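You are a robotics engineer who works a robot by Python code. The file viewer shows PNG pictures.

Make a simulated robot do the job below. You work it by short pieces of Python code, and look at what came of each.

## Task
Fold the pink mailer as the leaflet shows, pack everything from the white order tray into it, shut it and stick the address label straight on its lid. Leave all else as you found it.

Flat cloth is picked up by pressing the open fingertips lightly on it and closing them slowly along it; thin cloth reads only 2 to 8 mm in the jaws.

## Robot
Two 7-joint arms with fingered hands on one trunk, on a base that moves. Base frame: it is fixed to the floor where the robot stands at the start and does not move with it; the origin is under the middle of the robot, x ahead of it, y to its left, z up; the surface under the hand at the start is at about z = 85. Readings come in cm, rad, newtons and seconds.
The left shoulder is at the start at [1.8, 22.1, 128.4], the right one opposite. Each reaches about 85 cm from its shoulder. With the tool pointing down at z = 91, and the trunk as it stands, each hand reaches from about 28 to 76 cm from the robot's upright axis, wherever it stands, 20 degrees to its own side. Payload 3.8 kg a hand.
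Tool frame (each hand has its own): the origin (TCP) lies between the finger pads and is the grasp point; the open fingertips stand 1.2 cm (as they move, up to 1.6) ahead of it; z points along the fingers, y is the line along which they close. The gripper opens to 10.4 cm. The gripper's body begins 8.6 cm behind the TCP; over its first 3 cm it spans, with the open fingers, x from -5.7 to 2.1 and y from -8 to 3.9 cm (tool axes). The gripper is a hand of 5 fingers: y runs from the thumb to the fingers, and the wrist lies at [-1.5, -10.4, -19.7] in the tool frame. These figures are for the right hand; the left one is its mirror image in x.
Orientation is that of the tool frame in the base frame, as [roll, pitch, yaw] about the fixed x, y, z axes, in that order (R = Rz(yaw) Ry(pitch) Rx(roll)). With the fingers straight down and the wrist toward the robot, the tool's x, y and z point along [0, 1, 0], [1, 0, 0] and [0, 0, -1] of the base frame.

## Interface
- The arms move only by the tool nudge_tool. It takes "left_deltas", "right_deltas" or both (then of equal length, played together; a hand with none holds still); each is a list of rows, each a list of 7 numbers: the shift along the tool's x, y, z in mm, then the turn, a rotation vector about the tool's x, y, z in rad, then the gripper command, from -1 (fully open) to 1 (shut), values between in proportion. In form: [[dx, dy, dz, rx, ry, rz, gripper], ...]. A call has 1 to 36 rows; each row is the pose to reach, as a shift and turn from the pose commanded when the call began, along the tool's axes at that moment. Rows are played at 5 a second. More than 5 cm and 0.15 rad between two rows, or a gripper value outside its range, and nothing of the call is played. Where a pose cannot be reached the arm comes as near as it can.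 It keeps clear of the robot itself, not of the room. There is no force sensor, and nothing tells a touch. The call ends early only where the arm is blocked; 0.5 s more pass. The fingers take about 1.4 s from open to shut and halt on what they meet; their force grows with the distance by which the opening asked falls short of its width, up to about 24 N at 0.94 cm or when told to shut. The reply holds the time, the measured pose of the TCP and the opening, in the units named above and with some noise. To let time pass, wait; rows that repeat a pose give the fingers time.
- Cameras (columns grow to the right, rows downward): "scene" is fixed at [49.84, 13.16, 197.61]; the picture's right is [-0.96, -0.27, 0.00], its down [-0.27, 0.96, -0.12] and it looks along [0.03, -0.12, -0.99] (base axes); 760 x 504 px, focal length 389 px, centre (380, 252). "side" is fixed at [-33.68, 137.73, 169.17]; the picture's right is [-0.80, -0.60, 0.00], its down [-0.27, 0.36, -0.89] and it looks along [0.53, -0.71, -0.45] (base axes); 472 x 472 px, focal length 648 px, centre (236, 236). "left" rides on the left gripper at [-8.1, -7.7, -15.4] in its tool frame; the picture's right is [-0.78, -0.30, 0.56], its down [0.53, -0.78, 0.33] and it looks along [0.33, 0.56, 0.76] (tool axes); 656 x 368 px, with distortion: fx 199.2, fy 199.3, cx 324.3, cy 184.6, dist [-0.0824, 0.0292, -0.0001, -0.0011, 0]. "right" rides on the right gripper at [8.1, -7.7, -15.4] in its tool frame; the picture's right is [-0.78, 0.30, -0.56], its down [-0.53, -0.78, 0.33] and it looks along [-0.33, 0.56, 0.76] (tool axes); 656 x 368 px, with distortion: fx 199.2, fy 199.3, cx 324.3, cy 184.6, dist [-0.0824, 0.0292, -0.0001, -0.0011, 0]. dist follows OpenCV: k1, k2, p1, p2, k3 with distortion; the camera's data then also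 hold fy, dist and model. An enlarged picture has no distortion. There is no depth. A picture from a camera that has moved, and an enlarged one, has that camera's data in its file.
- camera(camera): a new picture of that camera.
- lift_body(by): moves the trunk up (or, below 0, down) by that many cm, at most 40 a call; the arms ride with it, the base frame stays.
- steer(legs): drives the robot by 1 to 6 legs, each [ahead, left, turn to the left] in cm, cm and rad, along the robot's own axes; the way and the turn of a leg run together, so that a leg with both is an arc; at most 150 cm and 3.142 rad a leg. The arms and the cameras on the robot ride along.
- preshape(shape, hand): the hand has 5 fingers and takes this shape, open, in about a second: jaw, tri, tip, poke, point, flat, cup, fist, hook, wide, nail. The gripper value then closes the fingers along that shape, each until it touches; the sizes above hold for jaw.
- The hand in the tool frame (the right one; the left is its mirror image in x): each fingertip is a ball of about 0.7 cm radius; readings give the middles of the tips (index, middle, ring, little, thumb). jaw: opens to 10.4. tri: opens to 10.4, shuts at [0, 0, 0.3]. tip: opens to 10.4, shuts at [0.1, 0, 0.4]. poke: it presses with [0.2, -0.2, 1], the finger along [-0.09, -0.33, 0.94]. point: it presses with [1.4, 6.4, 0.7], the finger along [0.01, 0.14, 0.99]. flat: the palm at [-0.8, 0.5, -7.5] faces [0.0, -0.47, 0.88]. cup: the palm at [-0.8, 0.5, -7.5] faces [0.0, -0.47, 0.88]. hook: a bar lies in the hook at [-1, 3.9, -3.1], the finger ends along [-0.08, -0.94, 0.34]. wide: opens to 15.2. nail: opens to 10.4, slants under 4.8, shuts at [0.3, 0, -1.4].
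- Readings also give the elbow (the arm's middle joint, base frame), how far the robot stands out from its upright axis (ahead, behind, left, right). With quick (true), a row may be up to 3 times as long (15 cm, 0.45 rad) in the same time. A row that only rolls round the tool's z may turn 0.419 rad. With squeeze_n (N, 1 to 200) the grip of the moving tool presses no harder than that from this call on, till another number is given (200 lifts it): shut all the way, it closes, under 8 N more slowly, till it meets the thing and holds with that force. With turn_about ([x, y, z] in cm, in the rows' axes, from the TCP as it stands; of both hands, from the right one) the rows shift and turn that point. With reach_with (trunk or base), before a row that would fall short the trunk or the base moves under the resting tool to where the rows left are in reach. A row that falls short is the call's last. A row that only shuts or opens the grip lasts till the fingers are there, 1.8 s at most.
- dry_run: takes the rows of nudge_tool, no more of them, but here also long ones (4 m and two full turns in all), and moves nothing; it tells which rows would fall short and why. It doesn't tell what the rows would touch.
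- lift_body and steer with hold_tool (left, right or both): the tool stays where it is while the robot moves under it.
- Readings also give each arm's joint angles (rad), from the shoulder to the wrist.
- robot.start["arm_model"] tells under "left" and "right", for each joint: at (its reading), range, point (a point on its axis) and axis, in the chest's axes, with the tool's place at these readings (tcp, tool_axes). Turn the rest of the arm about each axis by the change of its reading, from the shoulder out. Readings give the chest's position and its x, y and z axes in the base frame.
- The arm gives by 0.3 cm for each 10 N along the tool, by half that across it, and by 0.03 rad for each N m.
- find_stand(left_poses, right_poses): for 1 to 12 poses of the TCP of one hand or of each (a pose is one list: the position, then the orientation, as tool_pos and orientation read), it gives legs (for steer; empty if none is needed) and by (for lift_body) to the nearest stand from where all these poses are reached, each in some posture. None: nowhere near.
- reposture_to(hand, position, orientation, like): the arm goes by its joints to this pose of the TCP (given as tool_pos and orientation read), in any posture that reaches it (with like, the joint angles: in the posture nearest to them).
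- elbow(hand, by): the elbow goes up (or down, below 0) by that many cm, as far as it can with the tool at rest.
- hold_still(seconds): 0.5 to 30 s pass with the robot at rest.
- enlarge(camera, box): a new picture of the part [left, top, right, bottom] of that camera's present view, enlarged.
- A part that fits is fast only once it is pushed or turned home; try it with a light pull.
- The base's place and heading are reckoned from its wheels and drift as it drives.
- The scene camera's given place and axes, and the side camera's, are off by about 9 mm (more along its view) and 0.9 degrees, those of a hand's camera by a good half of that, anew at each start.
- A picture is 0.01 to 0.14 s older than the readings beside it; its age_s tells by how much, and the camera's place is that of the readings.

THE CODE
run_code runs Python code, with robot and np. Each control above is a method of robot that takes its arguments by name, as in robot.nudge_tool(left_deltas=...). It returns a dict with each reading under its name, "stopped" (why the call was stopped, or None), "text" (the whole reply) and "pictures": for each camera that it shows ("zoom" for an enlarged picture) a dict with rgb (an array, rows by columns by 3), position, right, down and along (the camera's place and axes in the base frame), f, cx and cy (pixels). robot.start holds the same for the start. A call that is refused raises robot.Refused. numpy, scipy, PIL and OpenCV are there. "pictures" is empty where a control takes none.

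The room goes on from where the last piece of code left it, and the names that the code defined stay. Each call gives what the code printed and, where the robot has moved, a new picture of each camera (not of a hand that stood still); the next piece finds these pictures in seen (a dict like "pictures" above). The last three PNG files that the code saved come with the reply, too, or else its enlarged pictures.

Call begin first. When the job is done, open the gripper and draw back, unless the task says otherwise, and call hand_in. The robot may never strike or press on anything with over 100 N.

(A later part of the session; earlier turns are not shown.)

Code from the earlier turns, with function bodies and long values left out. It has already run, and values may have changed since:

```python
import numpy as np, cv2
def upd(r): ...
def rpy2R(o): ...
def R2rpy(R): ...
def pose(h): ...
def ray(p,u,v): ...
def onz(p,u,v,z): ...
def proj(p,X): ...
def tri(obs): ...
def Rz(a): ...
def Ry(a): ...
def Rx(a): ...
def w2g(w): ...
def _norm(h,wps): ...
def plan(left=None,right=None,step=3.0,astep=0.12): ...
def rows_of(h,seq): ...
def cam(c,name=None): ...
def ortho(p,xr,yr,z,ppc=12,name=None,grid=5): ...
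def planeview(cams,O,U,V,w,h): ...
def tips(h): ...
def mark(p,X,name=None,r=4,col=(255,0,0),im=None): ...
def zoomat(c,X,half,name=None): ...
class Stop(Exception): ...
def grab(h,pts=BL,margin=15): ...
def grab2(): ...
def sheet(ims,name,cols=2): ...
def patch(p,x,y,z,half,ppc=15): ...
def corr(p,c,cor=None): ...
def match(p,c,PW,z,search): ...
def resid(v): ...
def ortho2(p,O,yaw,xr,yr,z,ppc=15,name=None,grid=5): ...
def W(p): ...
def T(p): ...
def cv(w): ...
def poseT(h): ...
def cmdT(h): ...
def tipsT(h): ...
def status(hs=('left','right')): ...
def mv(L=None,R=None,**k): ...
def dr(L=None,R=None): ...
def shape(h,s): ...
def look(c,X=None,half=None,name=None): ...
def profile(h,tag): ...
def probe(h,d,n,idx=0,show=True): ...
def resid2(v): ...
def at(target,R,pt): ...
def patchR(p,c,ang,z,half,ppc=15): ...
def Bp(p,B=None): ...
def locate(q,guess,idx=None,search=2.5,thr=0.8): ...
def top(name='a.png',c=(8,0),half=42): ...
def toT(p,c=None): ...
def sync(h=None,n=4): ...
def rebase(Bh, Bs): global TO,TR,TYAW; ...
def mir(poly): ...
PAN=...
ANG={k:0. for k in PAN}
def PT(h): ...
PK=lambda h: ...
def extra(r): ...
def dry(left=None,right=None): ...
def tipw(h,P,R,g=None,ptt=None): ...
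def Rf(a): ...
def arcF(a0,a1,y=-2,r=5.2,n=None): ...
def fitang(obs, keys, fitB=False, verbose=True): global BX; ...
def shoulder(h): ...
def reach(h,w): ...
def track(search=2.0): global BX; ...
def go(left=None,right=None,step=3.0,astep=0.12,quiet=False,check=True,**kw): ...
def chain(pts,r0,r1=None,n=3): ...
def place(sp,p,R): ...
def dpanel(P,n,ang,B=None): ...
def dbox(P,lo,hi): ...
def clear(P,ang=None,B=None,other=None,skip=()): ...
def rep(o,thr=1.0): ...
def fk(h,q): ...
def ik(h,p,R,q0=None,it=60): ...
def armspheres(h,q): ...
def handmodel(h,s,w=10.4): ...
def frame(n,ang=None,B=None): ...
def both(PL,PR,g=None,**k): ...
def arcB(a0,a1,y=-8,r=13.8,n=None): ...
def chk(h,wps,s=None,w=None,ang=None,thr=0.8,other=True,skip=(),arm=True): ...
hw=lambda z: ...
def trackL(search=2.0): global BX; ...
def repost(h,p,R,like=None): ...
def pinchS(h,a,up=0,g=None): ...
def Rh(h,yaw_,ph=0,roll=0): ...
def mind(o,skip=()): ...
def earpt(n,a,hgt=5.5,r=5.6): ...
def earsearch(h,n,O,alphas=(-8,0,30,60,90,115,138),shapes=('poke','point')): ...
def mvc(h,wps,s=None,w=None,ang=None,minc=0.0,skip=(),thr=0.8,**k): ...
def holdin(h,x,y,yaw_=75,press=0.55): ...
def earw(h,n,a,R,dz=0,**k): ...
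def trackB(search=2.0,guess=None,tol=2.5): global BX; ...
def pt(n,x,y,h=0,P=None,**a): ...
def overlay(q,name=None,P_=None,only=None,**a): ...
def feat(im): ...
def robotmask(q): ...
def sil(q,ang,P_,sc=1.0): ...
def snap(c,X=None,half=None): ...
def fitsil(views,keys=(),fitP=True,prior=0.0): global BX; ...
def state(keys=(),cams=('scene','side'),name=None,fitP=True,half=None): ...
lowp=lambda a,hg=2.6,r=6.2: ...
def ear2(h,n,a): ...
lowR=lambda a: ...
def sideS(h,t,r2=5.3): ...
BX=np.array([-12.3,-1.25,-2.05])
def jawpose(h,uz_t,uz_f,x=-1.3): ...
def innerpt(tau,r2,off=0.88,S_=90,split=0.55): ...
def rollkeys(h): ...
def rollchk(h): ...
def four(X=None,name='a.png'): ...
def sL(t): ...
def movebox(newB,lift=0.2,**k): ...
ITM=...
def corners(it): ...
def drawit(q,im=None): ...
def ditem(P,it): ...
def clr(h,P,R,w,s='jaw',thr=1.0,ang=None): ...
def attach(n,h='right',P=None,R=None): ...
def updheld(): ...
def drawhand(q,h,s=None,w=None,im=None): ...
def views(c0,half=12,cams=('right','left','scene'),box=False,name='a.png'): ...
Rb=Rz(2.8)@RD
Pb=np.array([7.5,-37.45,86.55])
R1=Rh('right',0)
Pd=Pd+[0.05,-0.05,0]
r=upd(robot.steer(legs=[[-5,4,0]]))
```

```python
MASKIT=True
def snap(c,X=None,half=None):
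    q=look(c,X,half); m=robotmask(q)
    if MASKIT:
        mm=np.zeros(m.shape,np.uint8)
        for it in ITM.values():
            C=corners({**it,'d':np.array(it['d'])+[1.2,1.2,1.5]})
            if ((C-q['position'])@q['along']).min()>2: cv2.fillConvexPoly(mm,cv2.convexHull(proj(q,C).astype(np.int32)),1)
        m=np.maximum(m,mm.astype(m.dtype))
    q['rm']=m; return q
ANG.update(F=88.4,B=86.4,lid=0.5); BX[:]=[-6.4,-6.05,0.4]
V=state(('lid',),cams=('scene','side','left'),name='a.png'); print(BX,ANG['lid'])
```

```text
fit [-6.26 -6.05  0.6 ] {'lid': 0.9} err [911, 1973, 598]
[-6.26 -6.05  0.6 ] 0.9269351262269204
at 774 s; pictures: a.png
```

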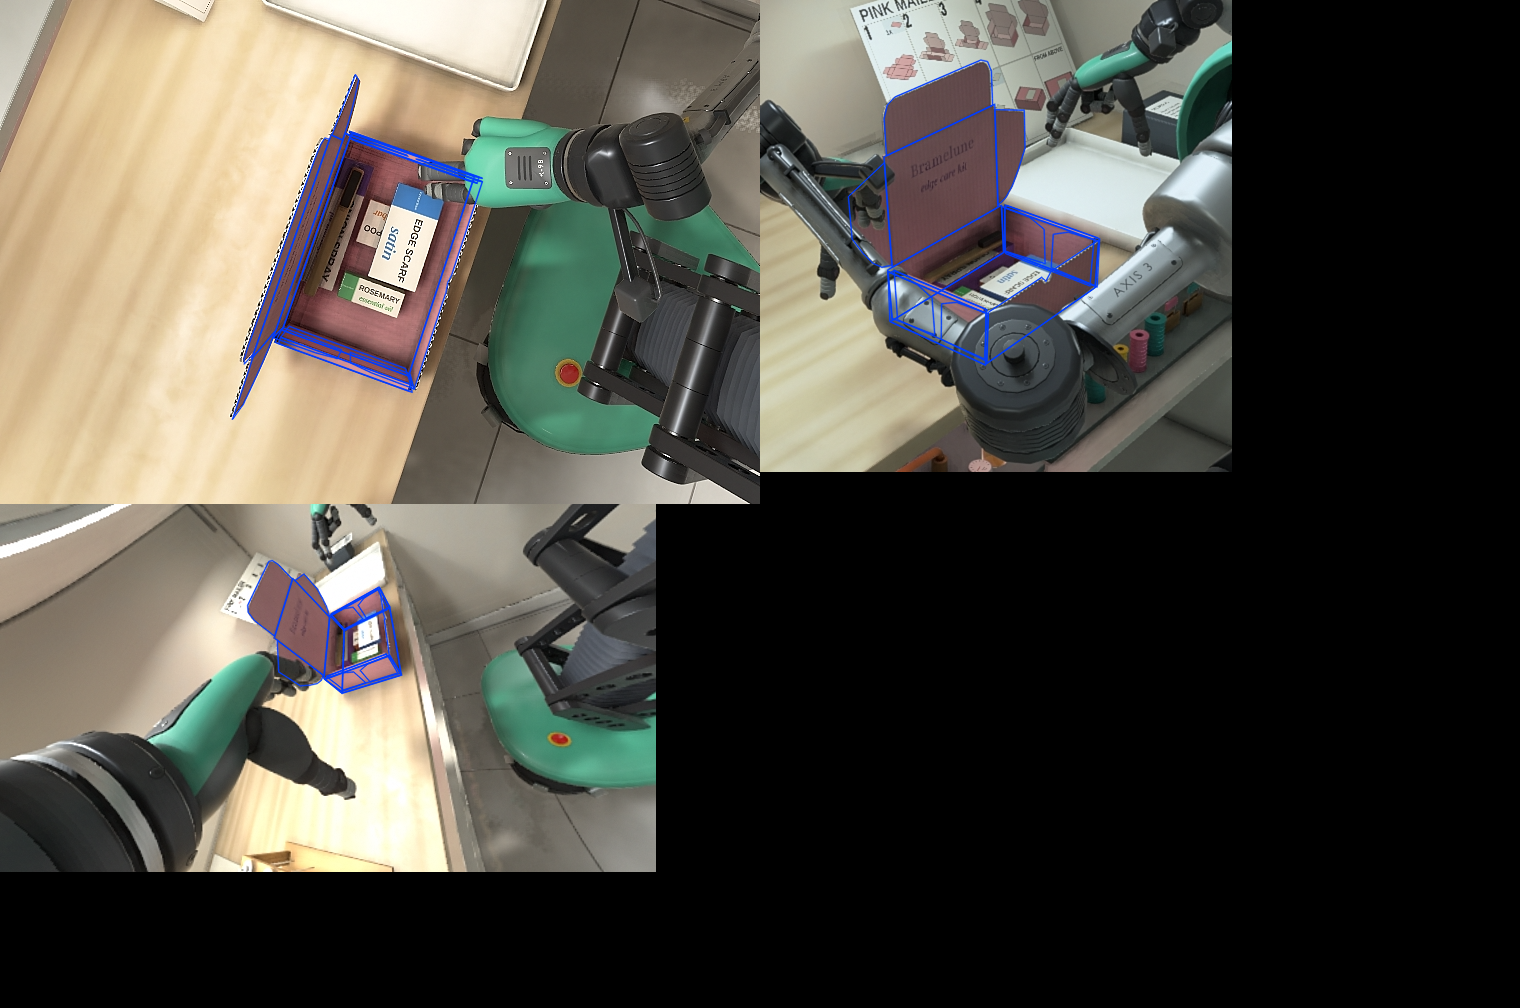

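```python
def tuckw(th,lam,ph,r=5.2,y=0.0,g=None):
    R=Rh('right',0,ph); P=pt('tuck',30.05+r,y,0,tuck=th,lid=lam)-0.35*R[:,2]
    return (P,R,g)
TK=np.array([(0,0.9,8),(3,1,18),(20,0,33),(45,-3,52),(70,-6,64),(90,-9,72),(110,-11,77),(125,-13,80)],float)
def tk(t): return [np.interp(t,np.arange(len(TK)),TK[:,j]) for j in range(3)]
for k in TK:
    w=tuckw(*k); print(k,w[0].round(1),reach('right',w),rep(clear(place(handmodel('right','jaw',0.3),w[0],w[1]),{'tuck':k[0],'lid':k[1]},skip=('tuck',)),2.5))
w0=tuckw(*TK[0]); ap=[(np.array([-8,-8,116]),Rh('right',5,8),w2g(4)),(w0[0]+[-1,0,5.5],w0[1]),w0]
chk('right',ap[:2],s='jaw',w=4,thr=2)
dr(R=ap+[tuckw(*k) for k in TK[1:]])
```

```text
[0.  0.9 8. ] [  2.8  -6.  113. ] [48.6] {}
[ 3.  1. 18.] [  2.4  -6.  113. ] [45.5] {}
[20.  0. 33.] [  1.2  -6.  112.7] [41.6] {}
[45. -3. 52.] [  0.1  -6.  111.6] [40.3] {}
[70. -6. 64.] [ -0.4  -6.  110. ] [42.1] {}
[90. -9. 72.] [ -0.2  -6.  108.3] [44.7] {}
[110. -11.  77.] [  0.2  -6.  106.6] [47.4] {}
[125. -13.  80.] [  0.9  -6.  105.2] [49.5] {}
right 14 steps; reach 32.5 48.4 {}
13 rows: ['every row is in reach']
at 776 s; pictures: scene, side
```

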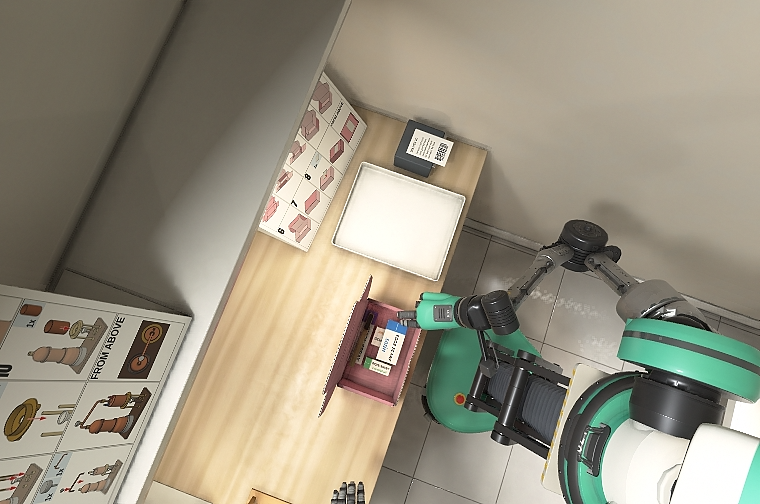

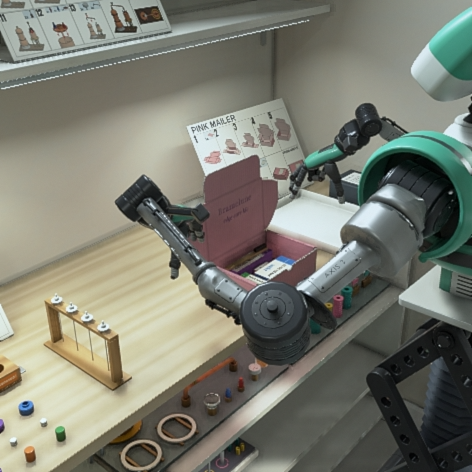

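```python
mv(R=ap[:2],step=2.5)
mv(R=[w0],step=1.2)
def tviews(name='a.png',c=None,half=14,**ang):
    c=Bp([6,0,106]) if c is None else c
    V=[look('side',c,half),look('left',c,half+2),look('right',c,half+2),look('scene',c,half+6)]
    sheet([overlay(q,**ang) for q in V],name); return V
V=tviews('b.png')
mv(R=[(w0[0],w0[1],w2g(1.5)),(w0[0],w0[1],1.0)],squeeze_n=20)
upd(robot.hold_still(seconds=0.7)); status(['right'])
V=tviews()
```

```text
right T [  1.63  -6.06 118.5 ] err [-0.16 -0.11  0.02] aerr 0.004 w 4.01 elb [-26. -32. 120.] q [ 1.26  0.19 -0.91  1.56  0.48 -1.68  0.87]
right T [  2.71  -5.91 112.98] err [-0.09  0.05  0.  ] aerr 0.004 w 4.01 elb [-27. -33. 118.] q [ 1.17  0.21 -0.95  1.55  0.42 -1.58  0.89]
right T [  2.71  -5.91 112.95] err [-0.09  0.05 -0.03] aerr 0.004 w 0.01 elb [-27. -33. 118.] q [ 1.17  0.21 -0.95  1.55  0.42 -1.58  0.89]
right T [  2.72  -5.88 112.95] err [-0.08  0.07 -0.03] aerr 0.004 w 0.01 elb [-27. -33. 118.] q [ 1.17  0.21 -0.95  1.55  0.42 -1.58  0.89]
at 791 s; pictures: scene, right, side, b.png, a.png
```

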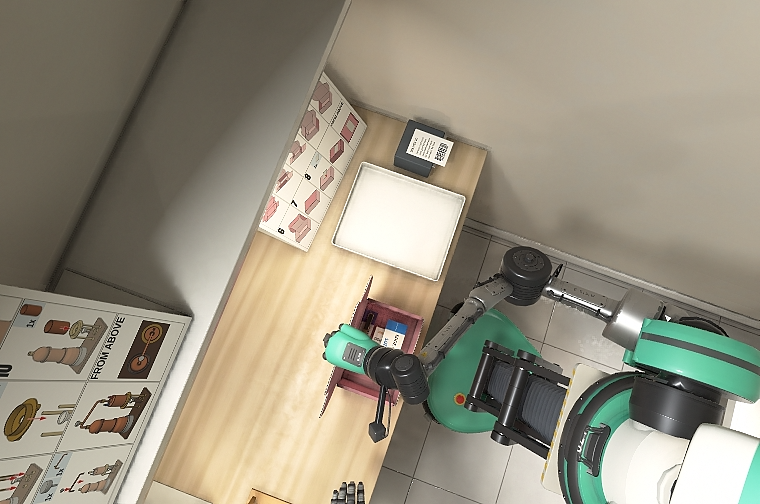

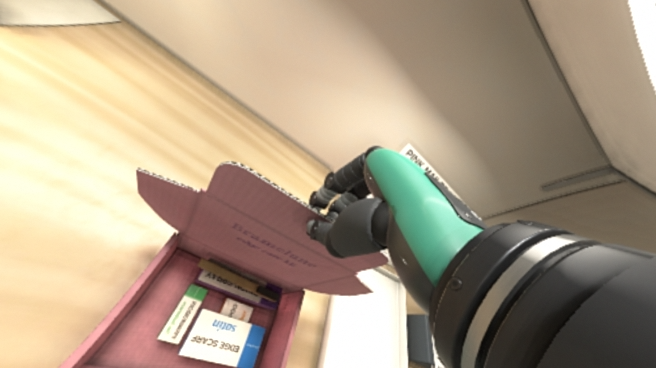

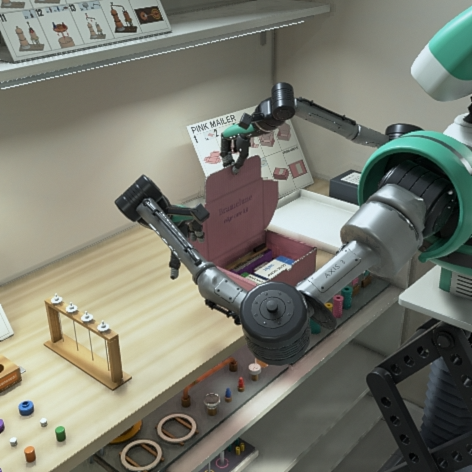

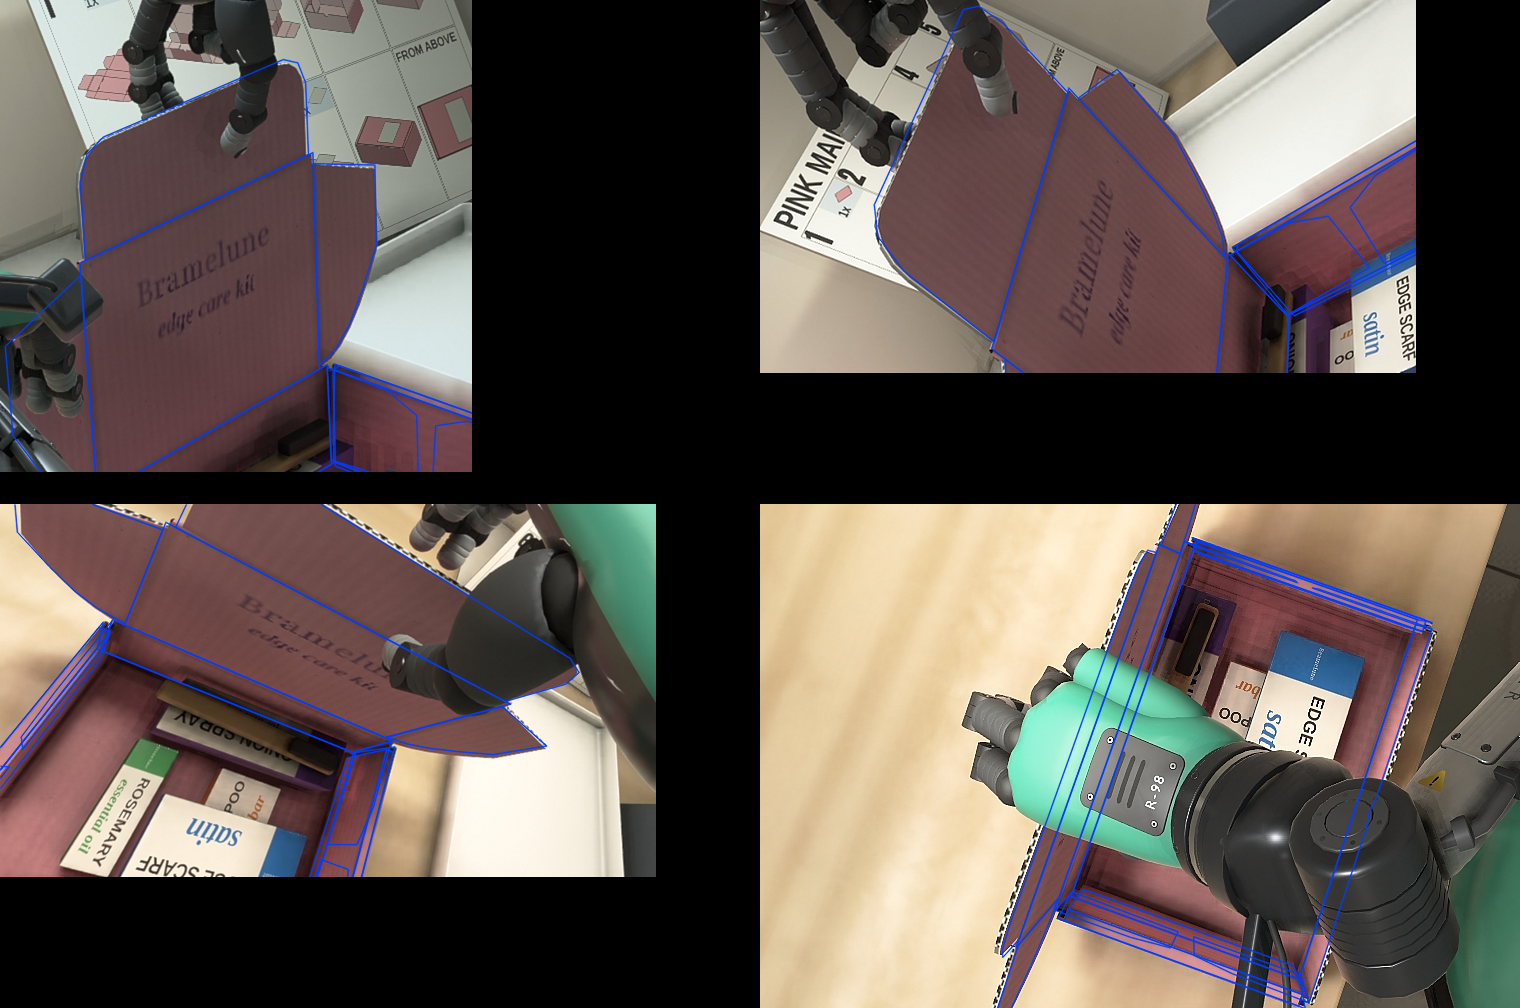

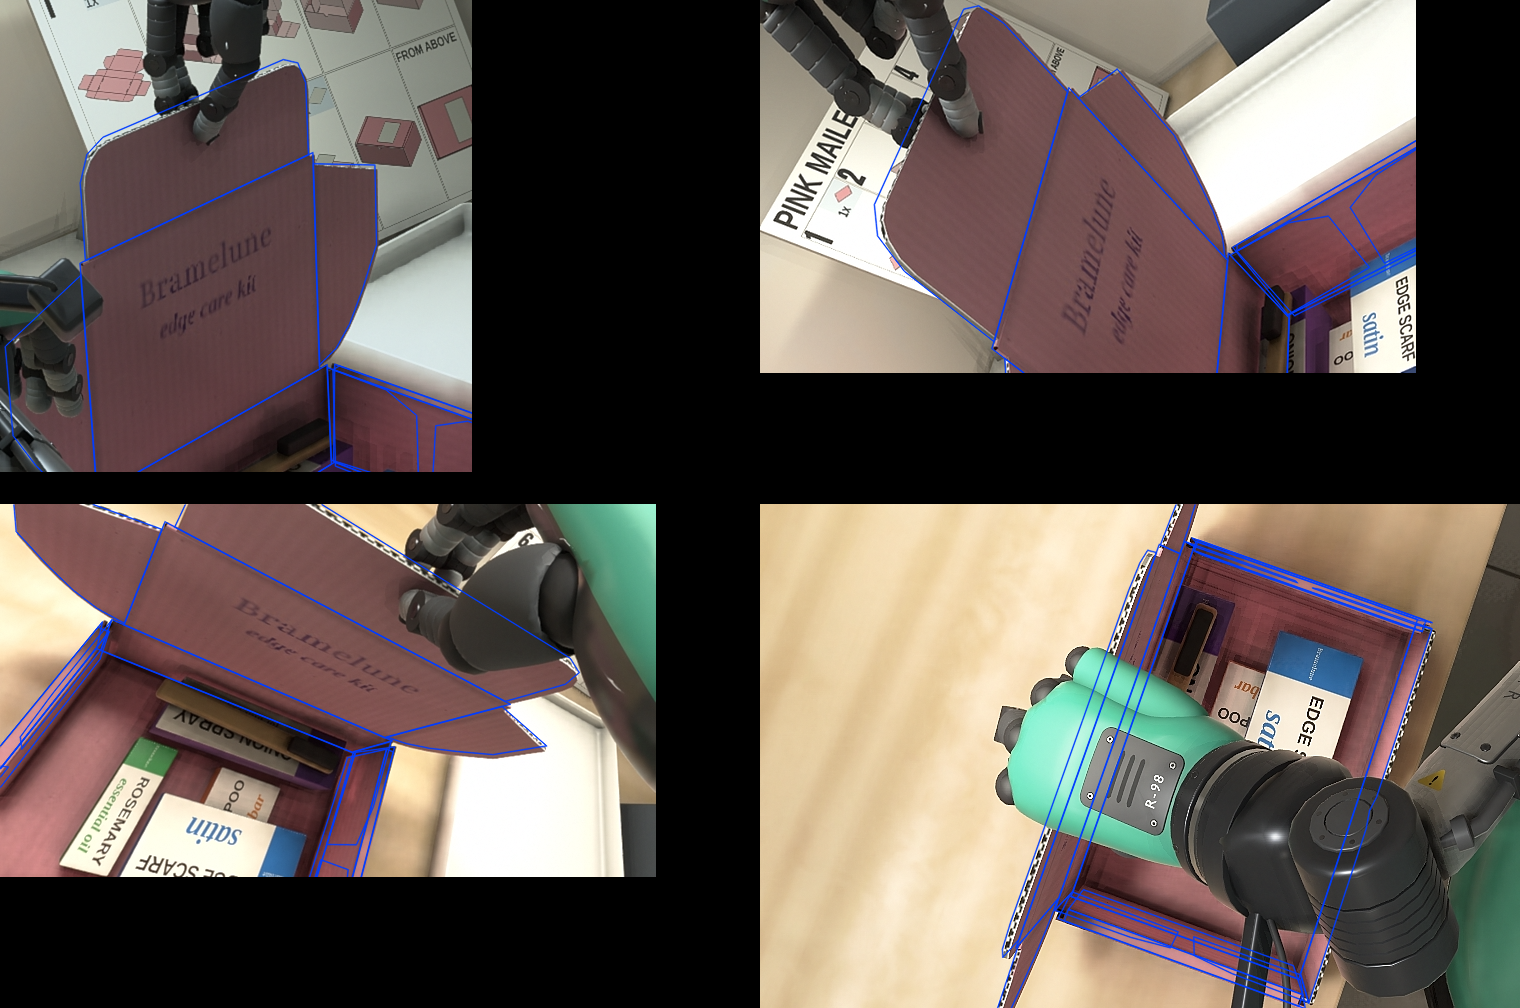

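```python
mv(R=[tuckw(*tk(t)) for t in np.arange(0.5,3.01,0.25)],step=0.5,astep=0.05,squeeze_n=20)
k=tk(3); V=tviews(tuck=k[0],lid=k[1])
```

```text
right T [ -0.24  -5.93 112.18] err [-0.36  0.05  0.53] aerr 0.008 w 0.03 elb [-32. -39. 112.] q [ 0.93  0.45 -1.27  1.95 -0.51 -1.32  1.38]
at 799 s; pictures: scene, right, side, a.png
```

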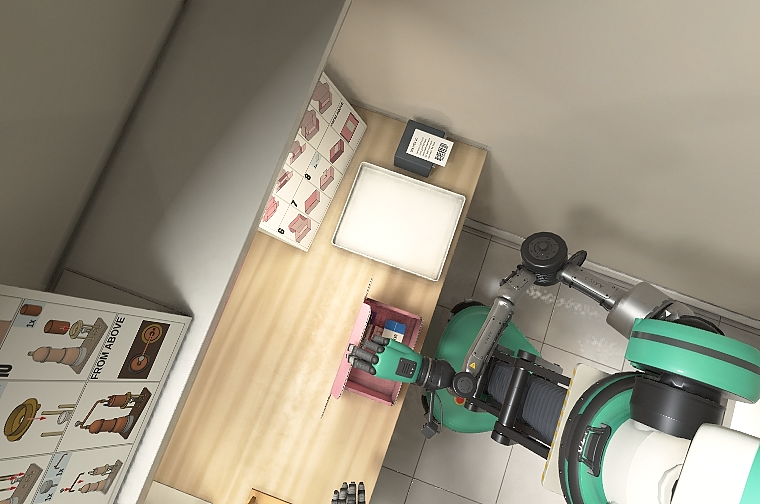

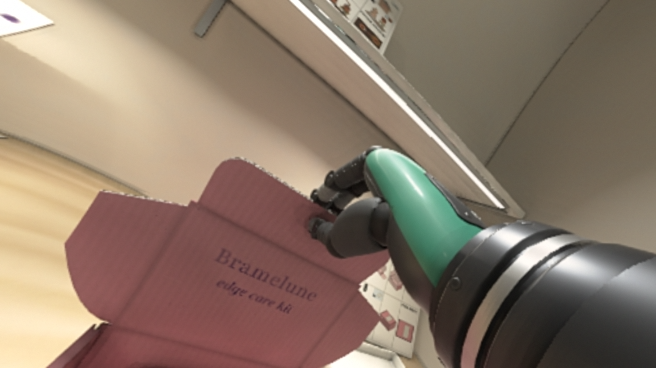

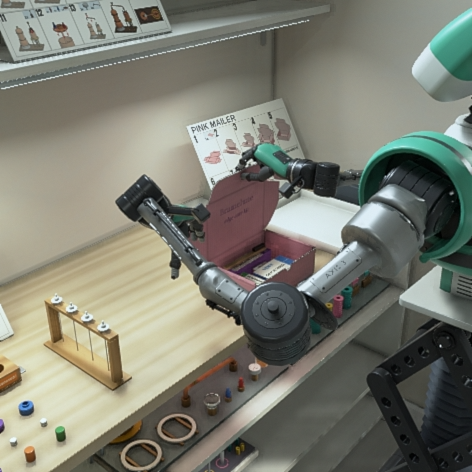

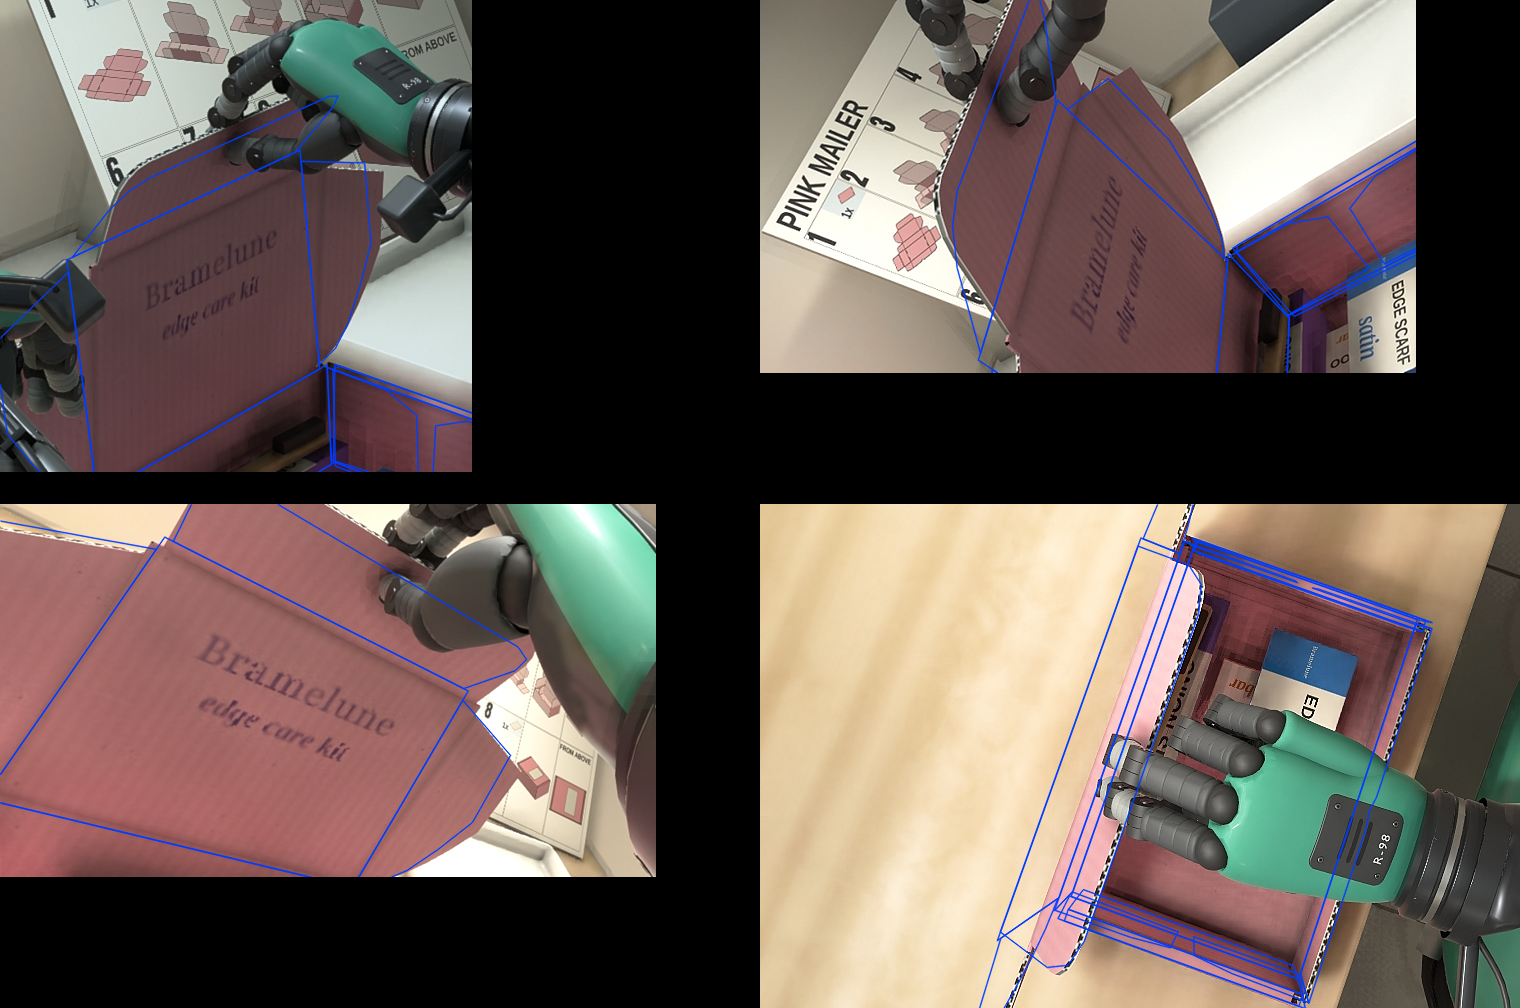

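```python
mv(R=[tuckw(*tk(t)) for t in np.arange(3.25,4.01,0.25)],step=0.4,astep=0.05,squeeze_n=20)
mv(R=[tuckw(*tk(t)) for t in np.arange(4.25,5.01,0.25)],step=0.4,astep=0.05,squeeze_n=20)
k=tk(5); ANG.update(tuck=k[0]-5,lid=k[1])
V=state(('tuck','lid'),cams=('scene','side','left'),fitP=False)
V=tviews()
```

```text
right T [ -0.72  -6.02 110.33] err [-0.29 -0.03  0.36] aerr 0.005 w 0.0 elb [-34. -39. 110.] q [ 0.85  0.46 -1.36  1.87 -0.87 -1.3   1.58]
right T [ -0.43  -6.05 108.62] err [-0.2  -0.06  0.28] aerr 0.010 w 0.0 elb [-34. -39. 109.] q [ 0.84  0.44 -1.44  1.75 -1.08 -1.31  1.76]
fit [-6.26 -6.05  0.6 ] {'tuck': 80.4, 'lid': -6.7} err [5891, 937, 819]
at 809 s; pictures: scene, right, side, a.png
```

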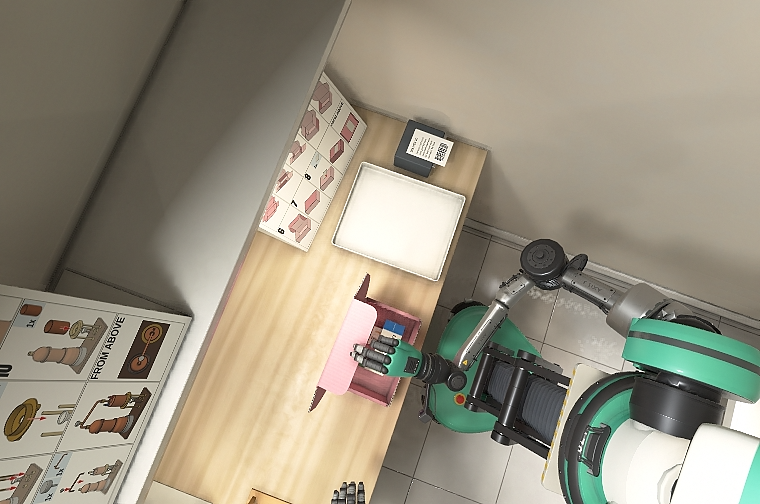

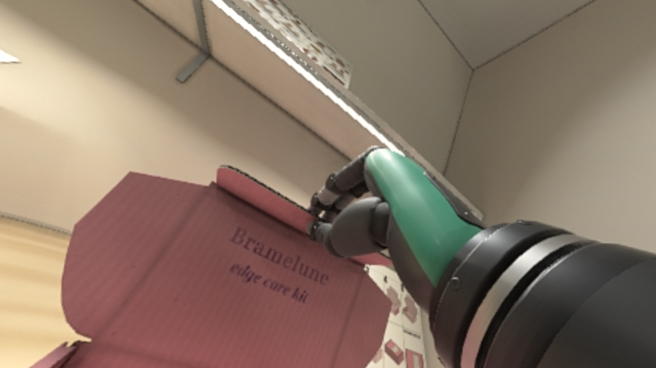

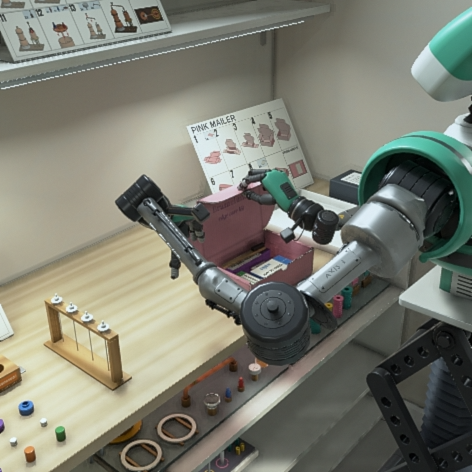

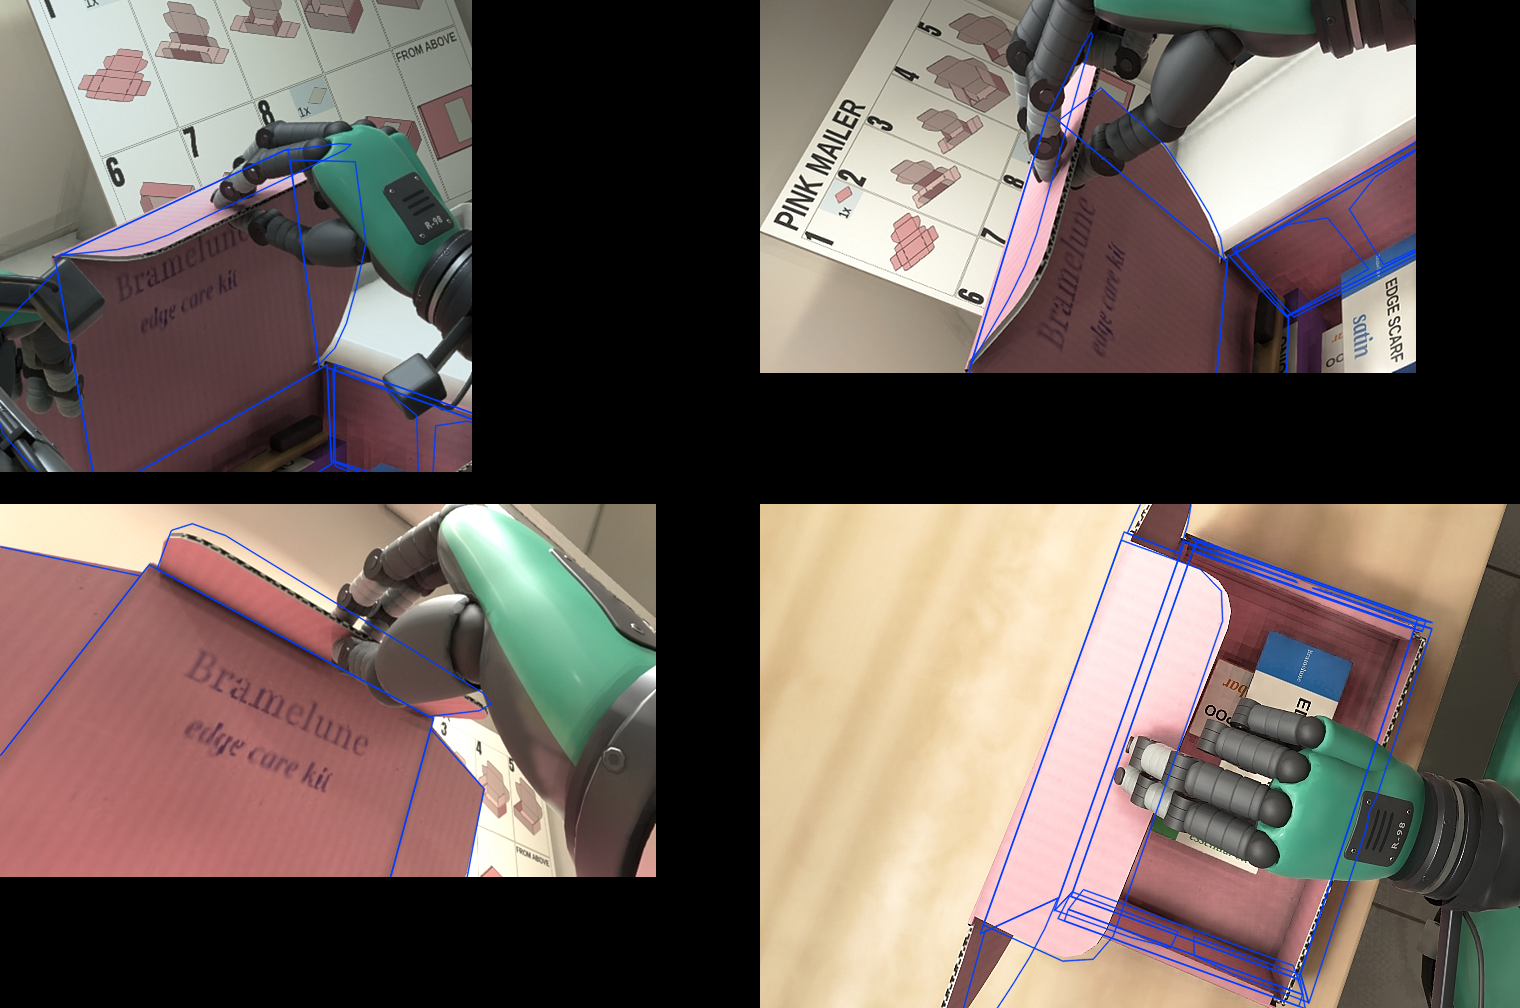

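```python
mv(R=[tuckw(*tk(t)) for t in np.arange(5.25,7.01,0.25)],step=0.4,astep=0.05,squeeze_n=13)
k=tk(7); V=tviews(tuck=k[0],lid=k[1])
mv(R=[tuckw(110,-9,76),tuckw(95,-6,72),tuckw(85,-3,68)],step=0.5,astep=0.05,squeeze_n=13)
w=tuckw(85,-3,68)
mv(R=[(w[0],w[1],w2g(1.5)),(w[0],w[1],w2g(4.5))],squeeze_n=200,quiet=True)
mv(R=[(w[0]+[-5,0,1.5],w[1]),(w[0]+[-9,0,6],Rh('right',0,45))],step=1.5)
ANG.update(tuck=80,lid=0)
V=state(('tuck','lid'),cams=('side','left','right'),fitP=False)
V=tviews('b.png')
```

```text
right T [  0.62  -6.07 105.83] err [-0.29 -0.09  0.58] aerr 0.020 w 0.12 elb [-34. -36. 108.] q [ 0.82  0.36 -1.5   1.5  -1.31 -1.36  1.98]
right T [ -1.88  -5.95 108.61] err [-0.09  0.06  0.08] aerr 0.006 w 0.13 elb [-34. -39. 109.] q [ 0.82  0.46 -1.42  1.83 -1.   -1.32  1.67]
right T [-10.95  -6.08 114.5 ] err [-0.16 -0.07 -0.03] aerr 0.012 w 4.48 elb [-34. -39. 110.] q [ 0.82  0.45 -1.22  2.31 -0.45 -1.63  1.17]
fit [-6.26 -6.05  0.6 ] {'tuck': 81.0, 'lid': 2.3} err [2196, 1311, 2541]
at 827 s; pictures: scene, right, side, a.png, b.png
```

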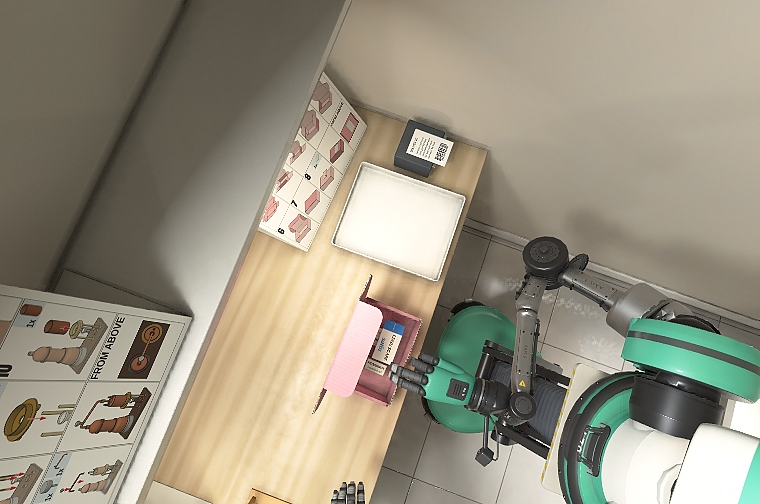

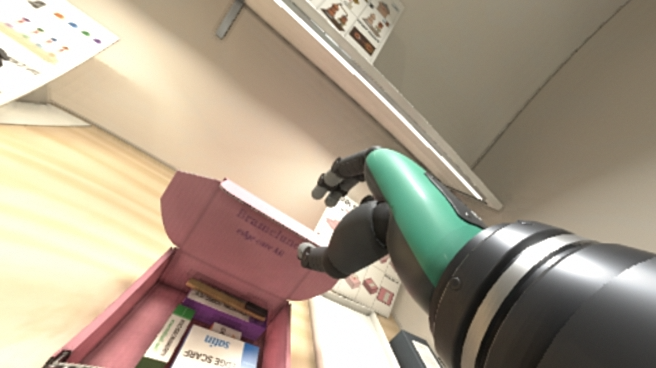

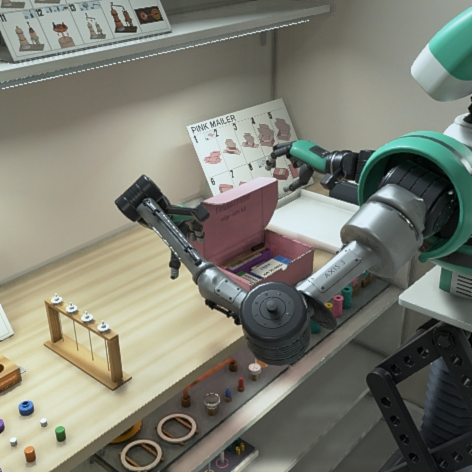

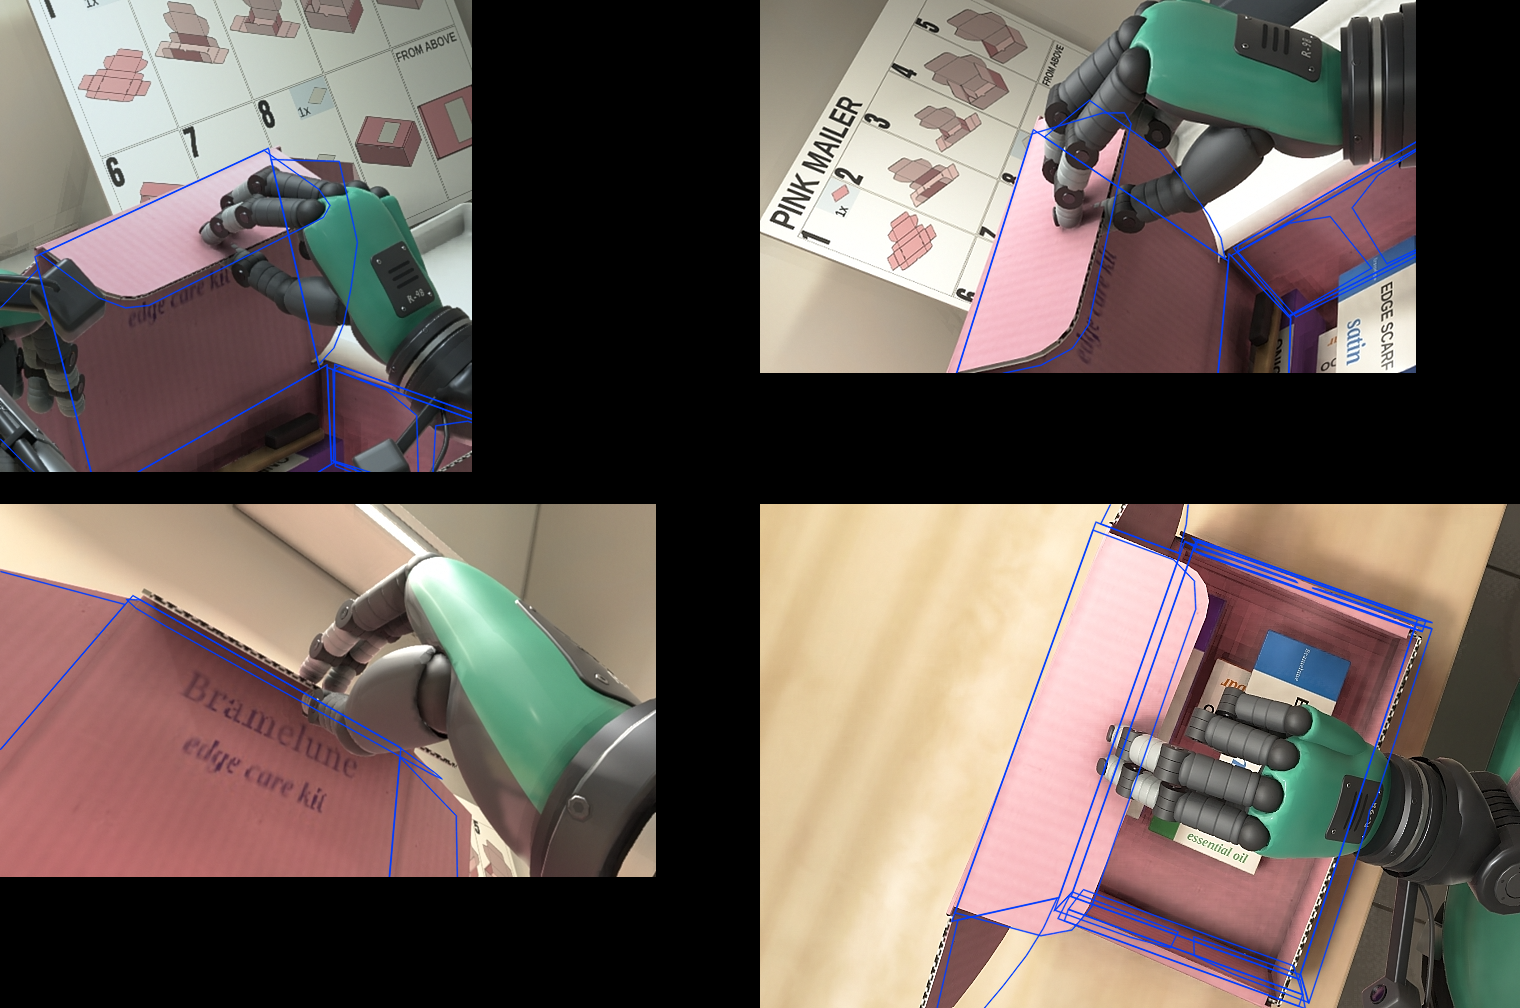

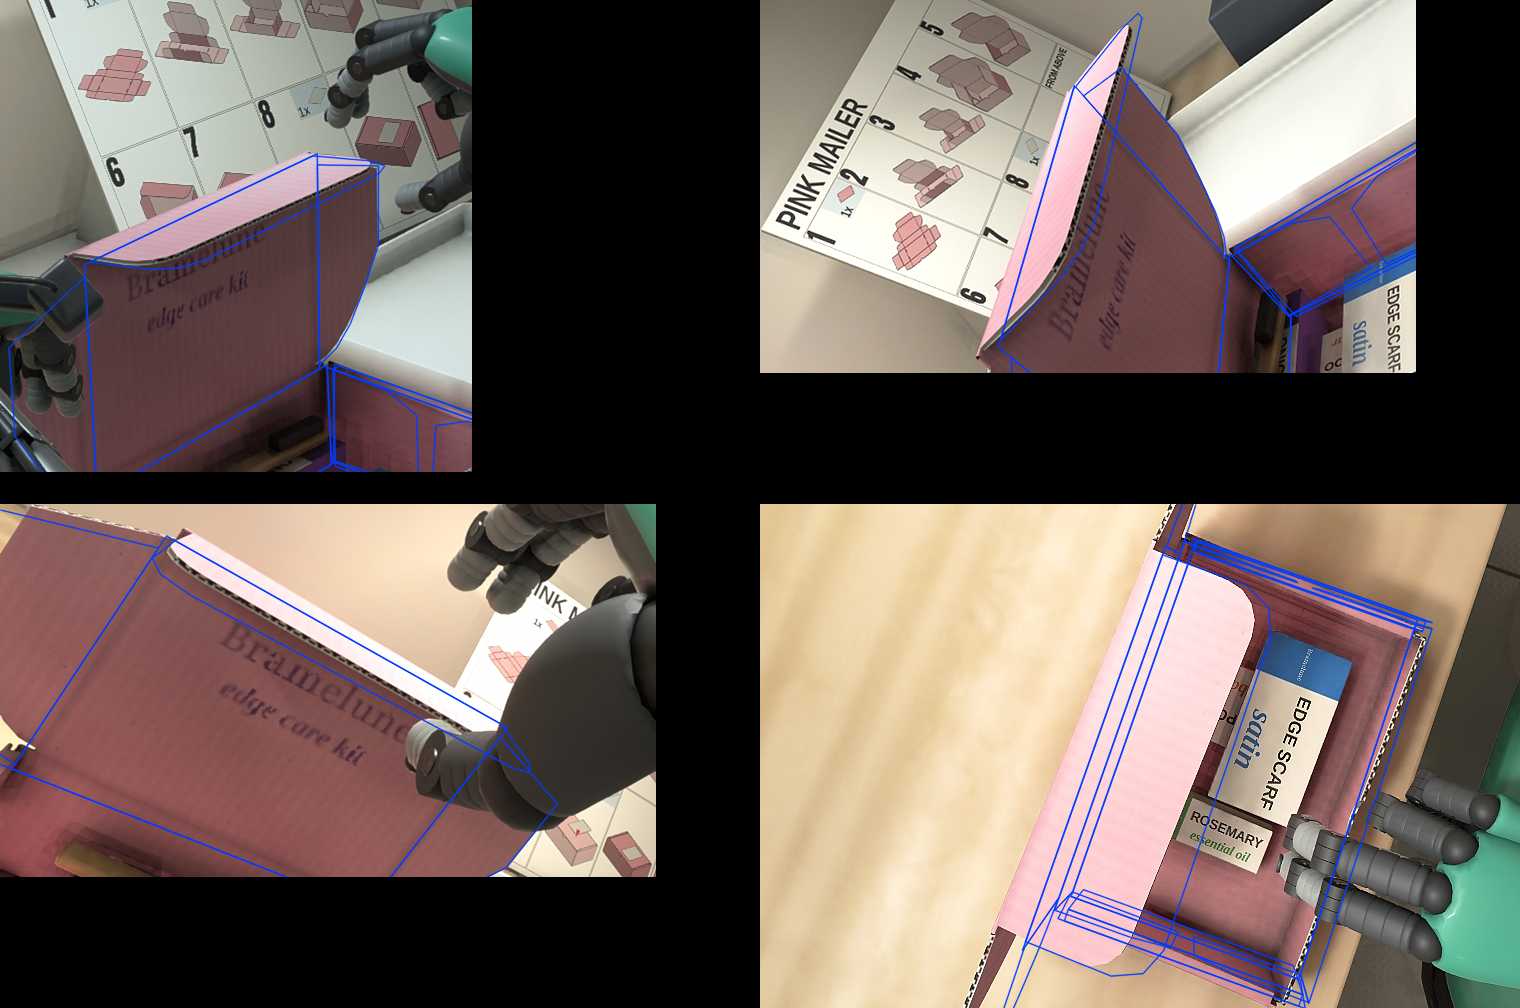

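```python
q=V[3]; im=np.asarray(q['rgb']); print(im[250,330],im[100,100],im[300,480],im[450,560])
q=V[0]; im=np.asarray(q['rgb']); print(im[215,200],im[350,200],im[100,100],im[300,440])
q=V[1]; im=np.asarray(q['rgb']); print(im[200,290],im[250,400],im[100,100],im[100,560])
```

```text
[254 220 221] [239 217 176] [194 176 155] [117  90  66]
[212 173 186] [91 59 62] [221 224 219] [204 216 211]
[255 199 209] [108  70  72] [207 203 185] [245 246 237]
at 827 s; pictures: none, as the robot has not moved
```

```python
def feat(im):
    f=im.astype(np.float32)+4; s=f.sum(2); p=(f[...,0]+f[...,2]-2*f[...,1])/s; k=np.clip((s-560)/120,0,1)
    return cv2.GaussianBlur(np.clip((p-(0.02-0.014*k))/(0.05-0.03*k),0,1),(0,0),1.0)
ANG.update(tuck=80,lid=0); BX[:]=[-5.9,-6.0,-1]
V=state(('tuck','lid'),cams=('scene','side','left','right'),name='a.png')
V=tviews('b.png')
```

```text
fit [-5.21 -5.89 -2.23] {'tuck': 78.2, 'lid': 1.8} err [1350, 1215, 627, 1736]
at 833 s; pictures: a.png, b.png
```

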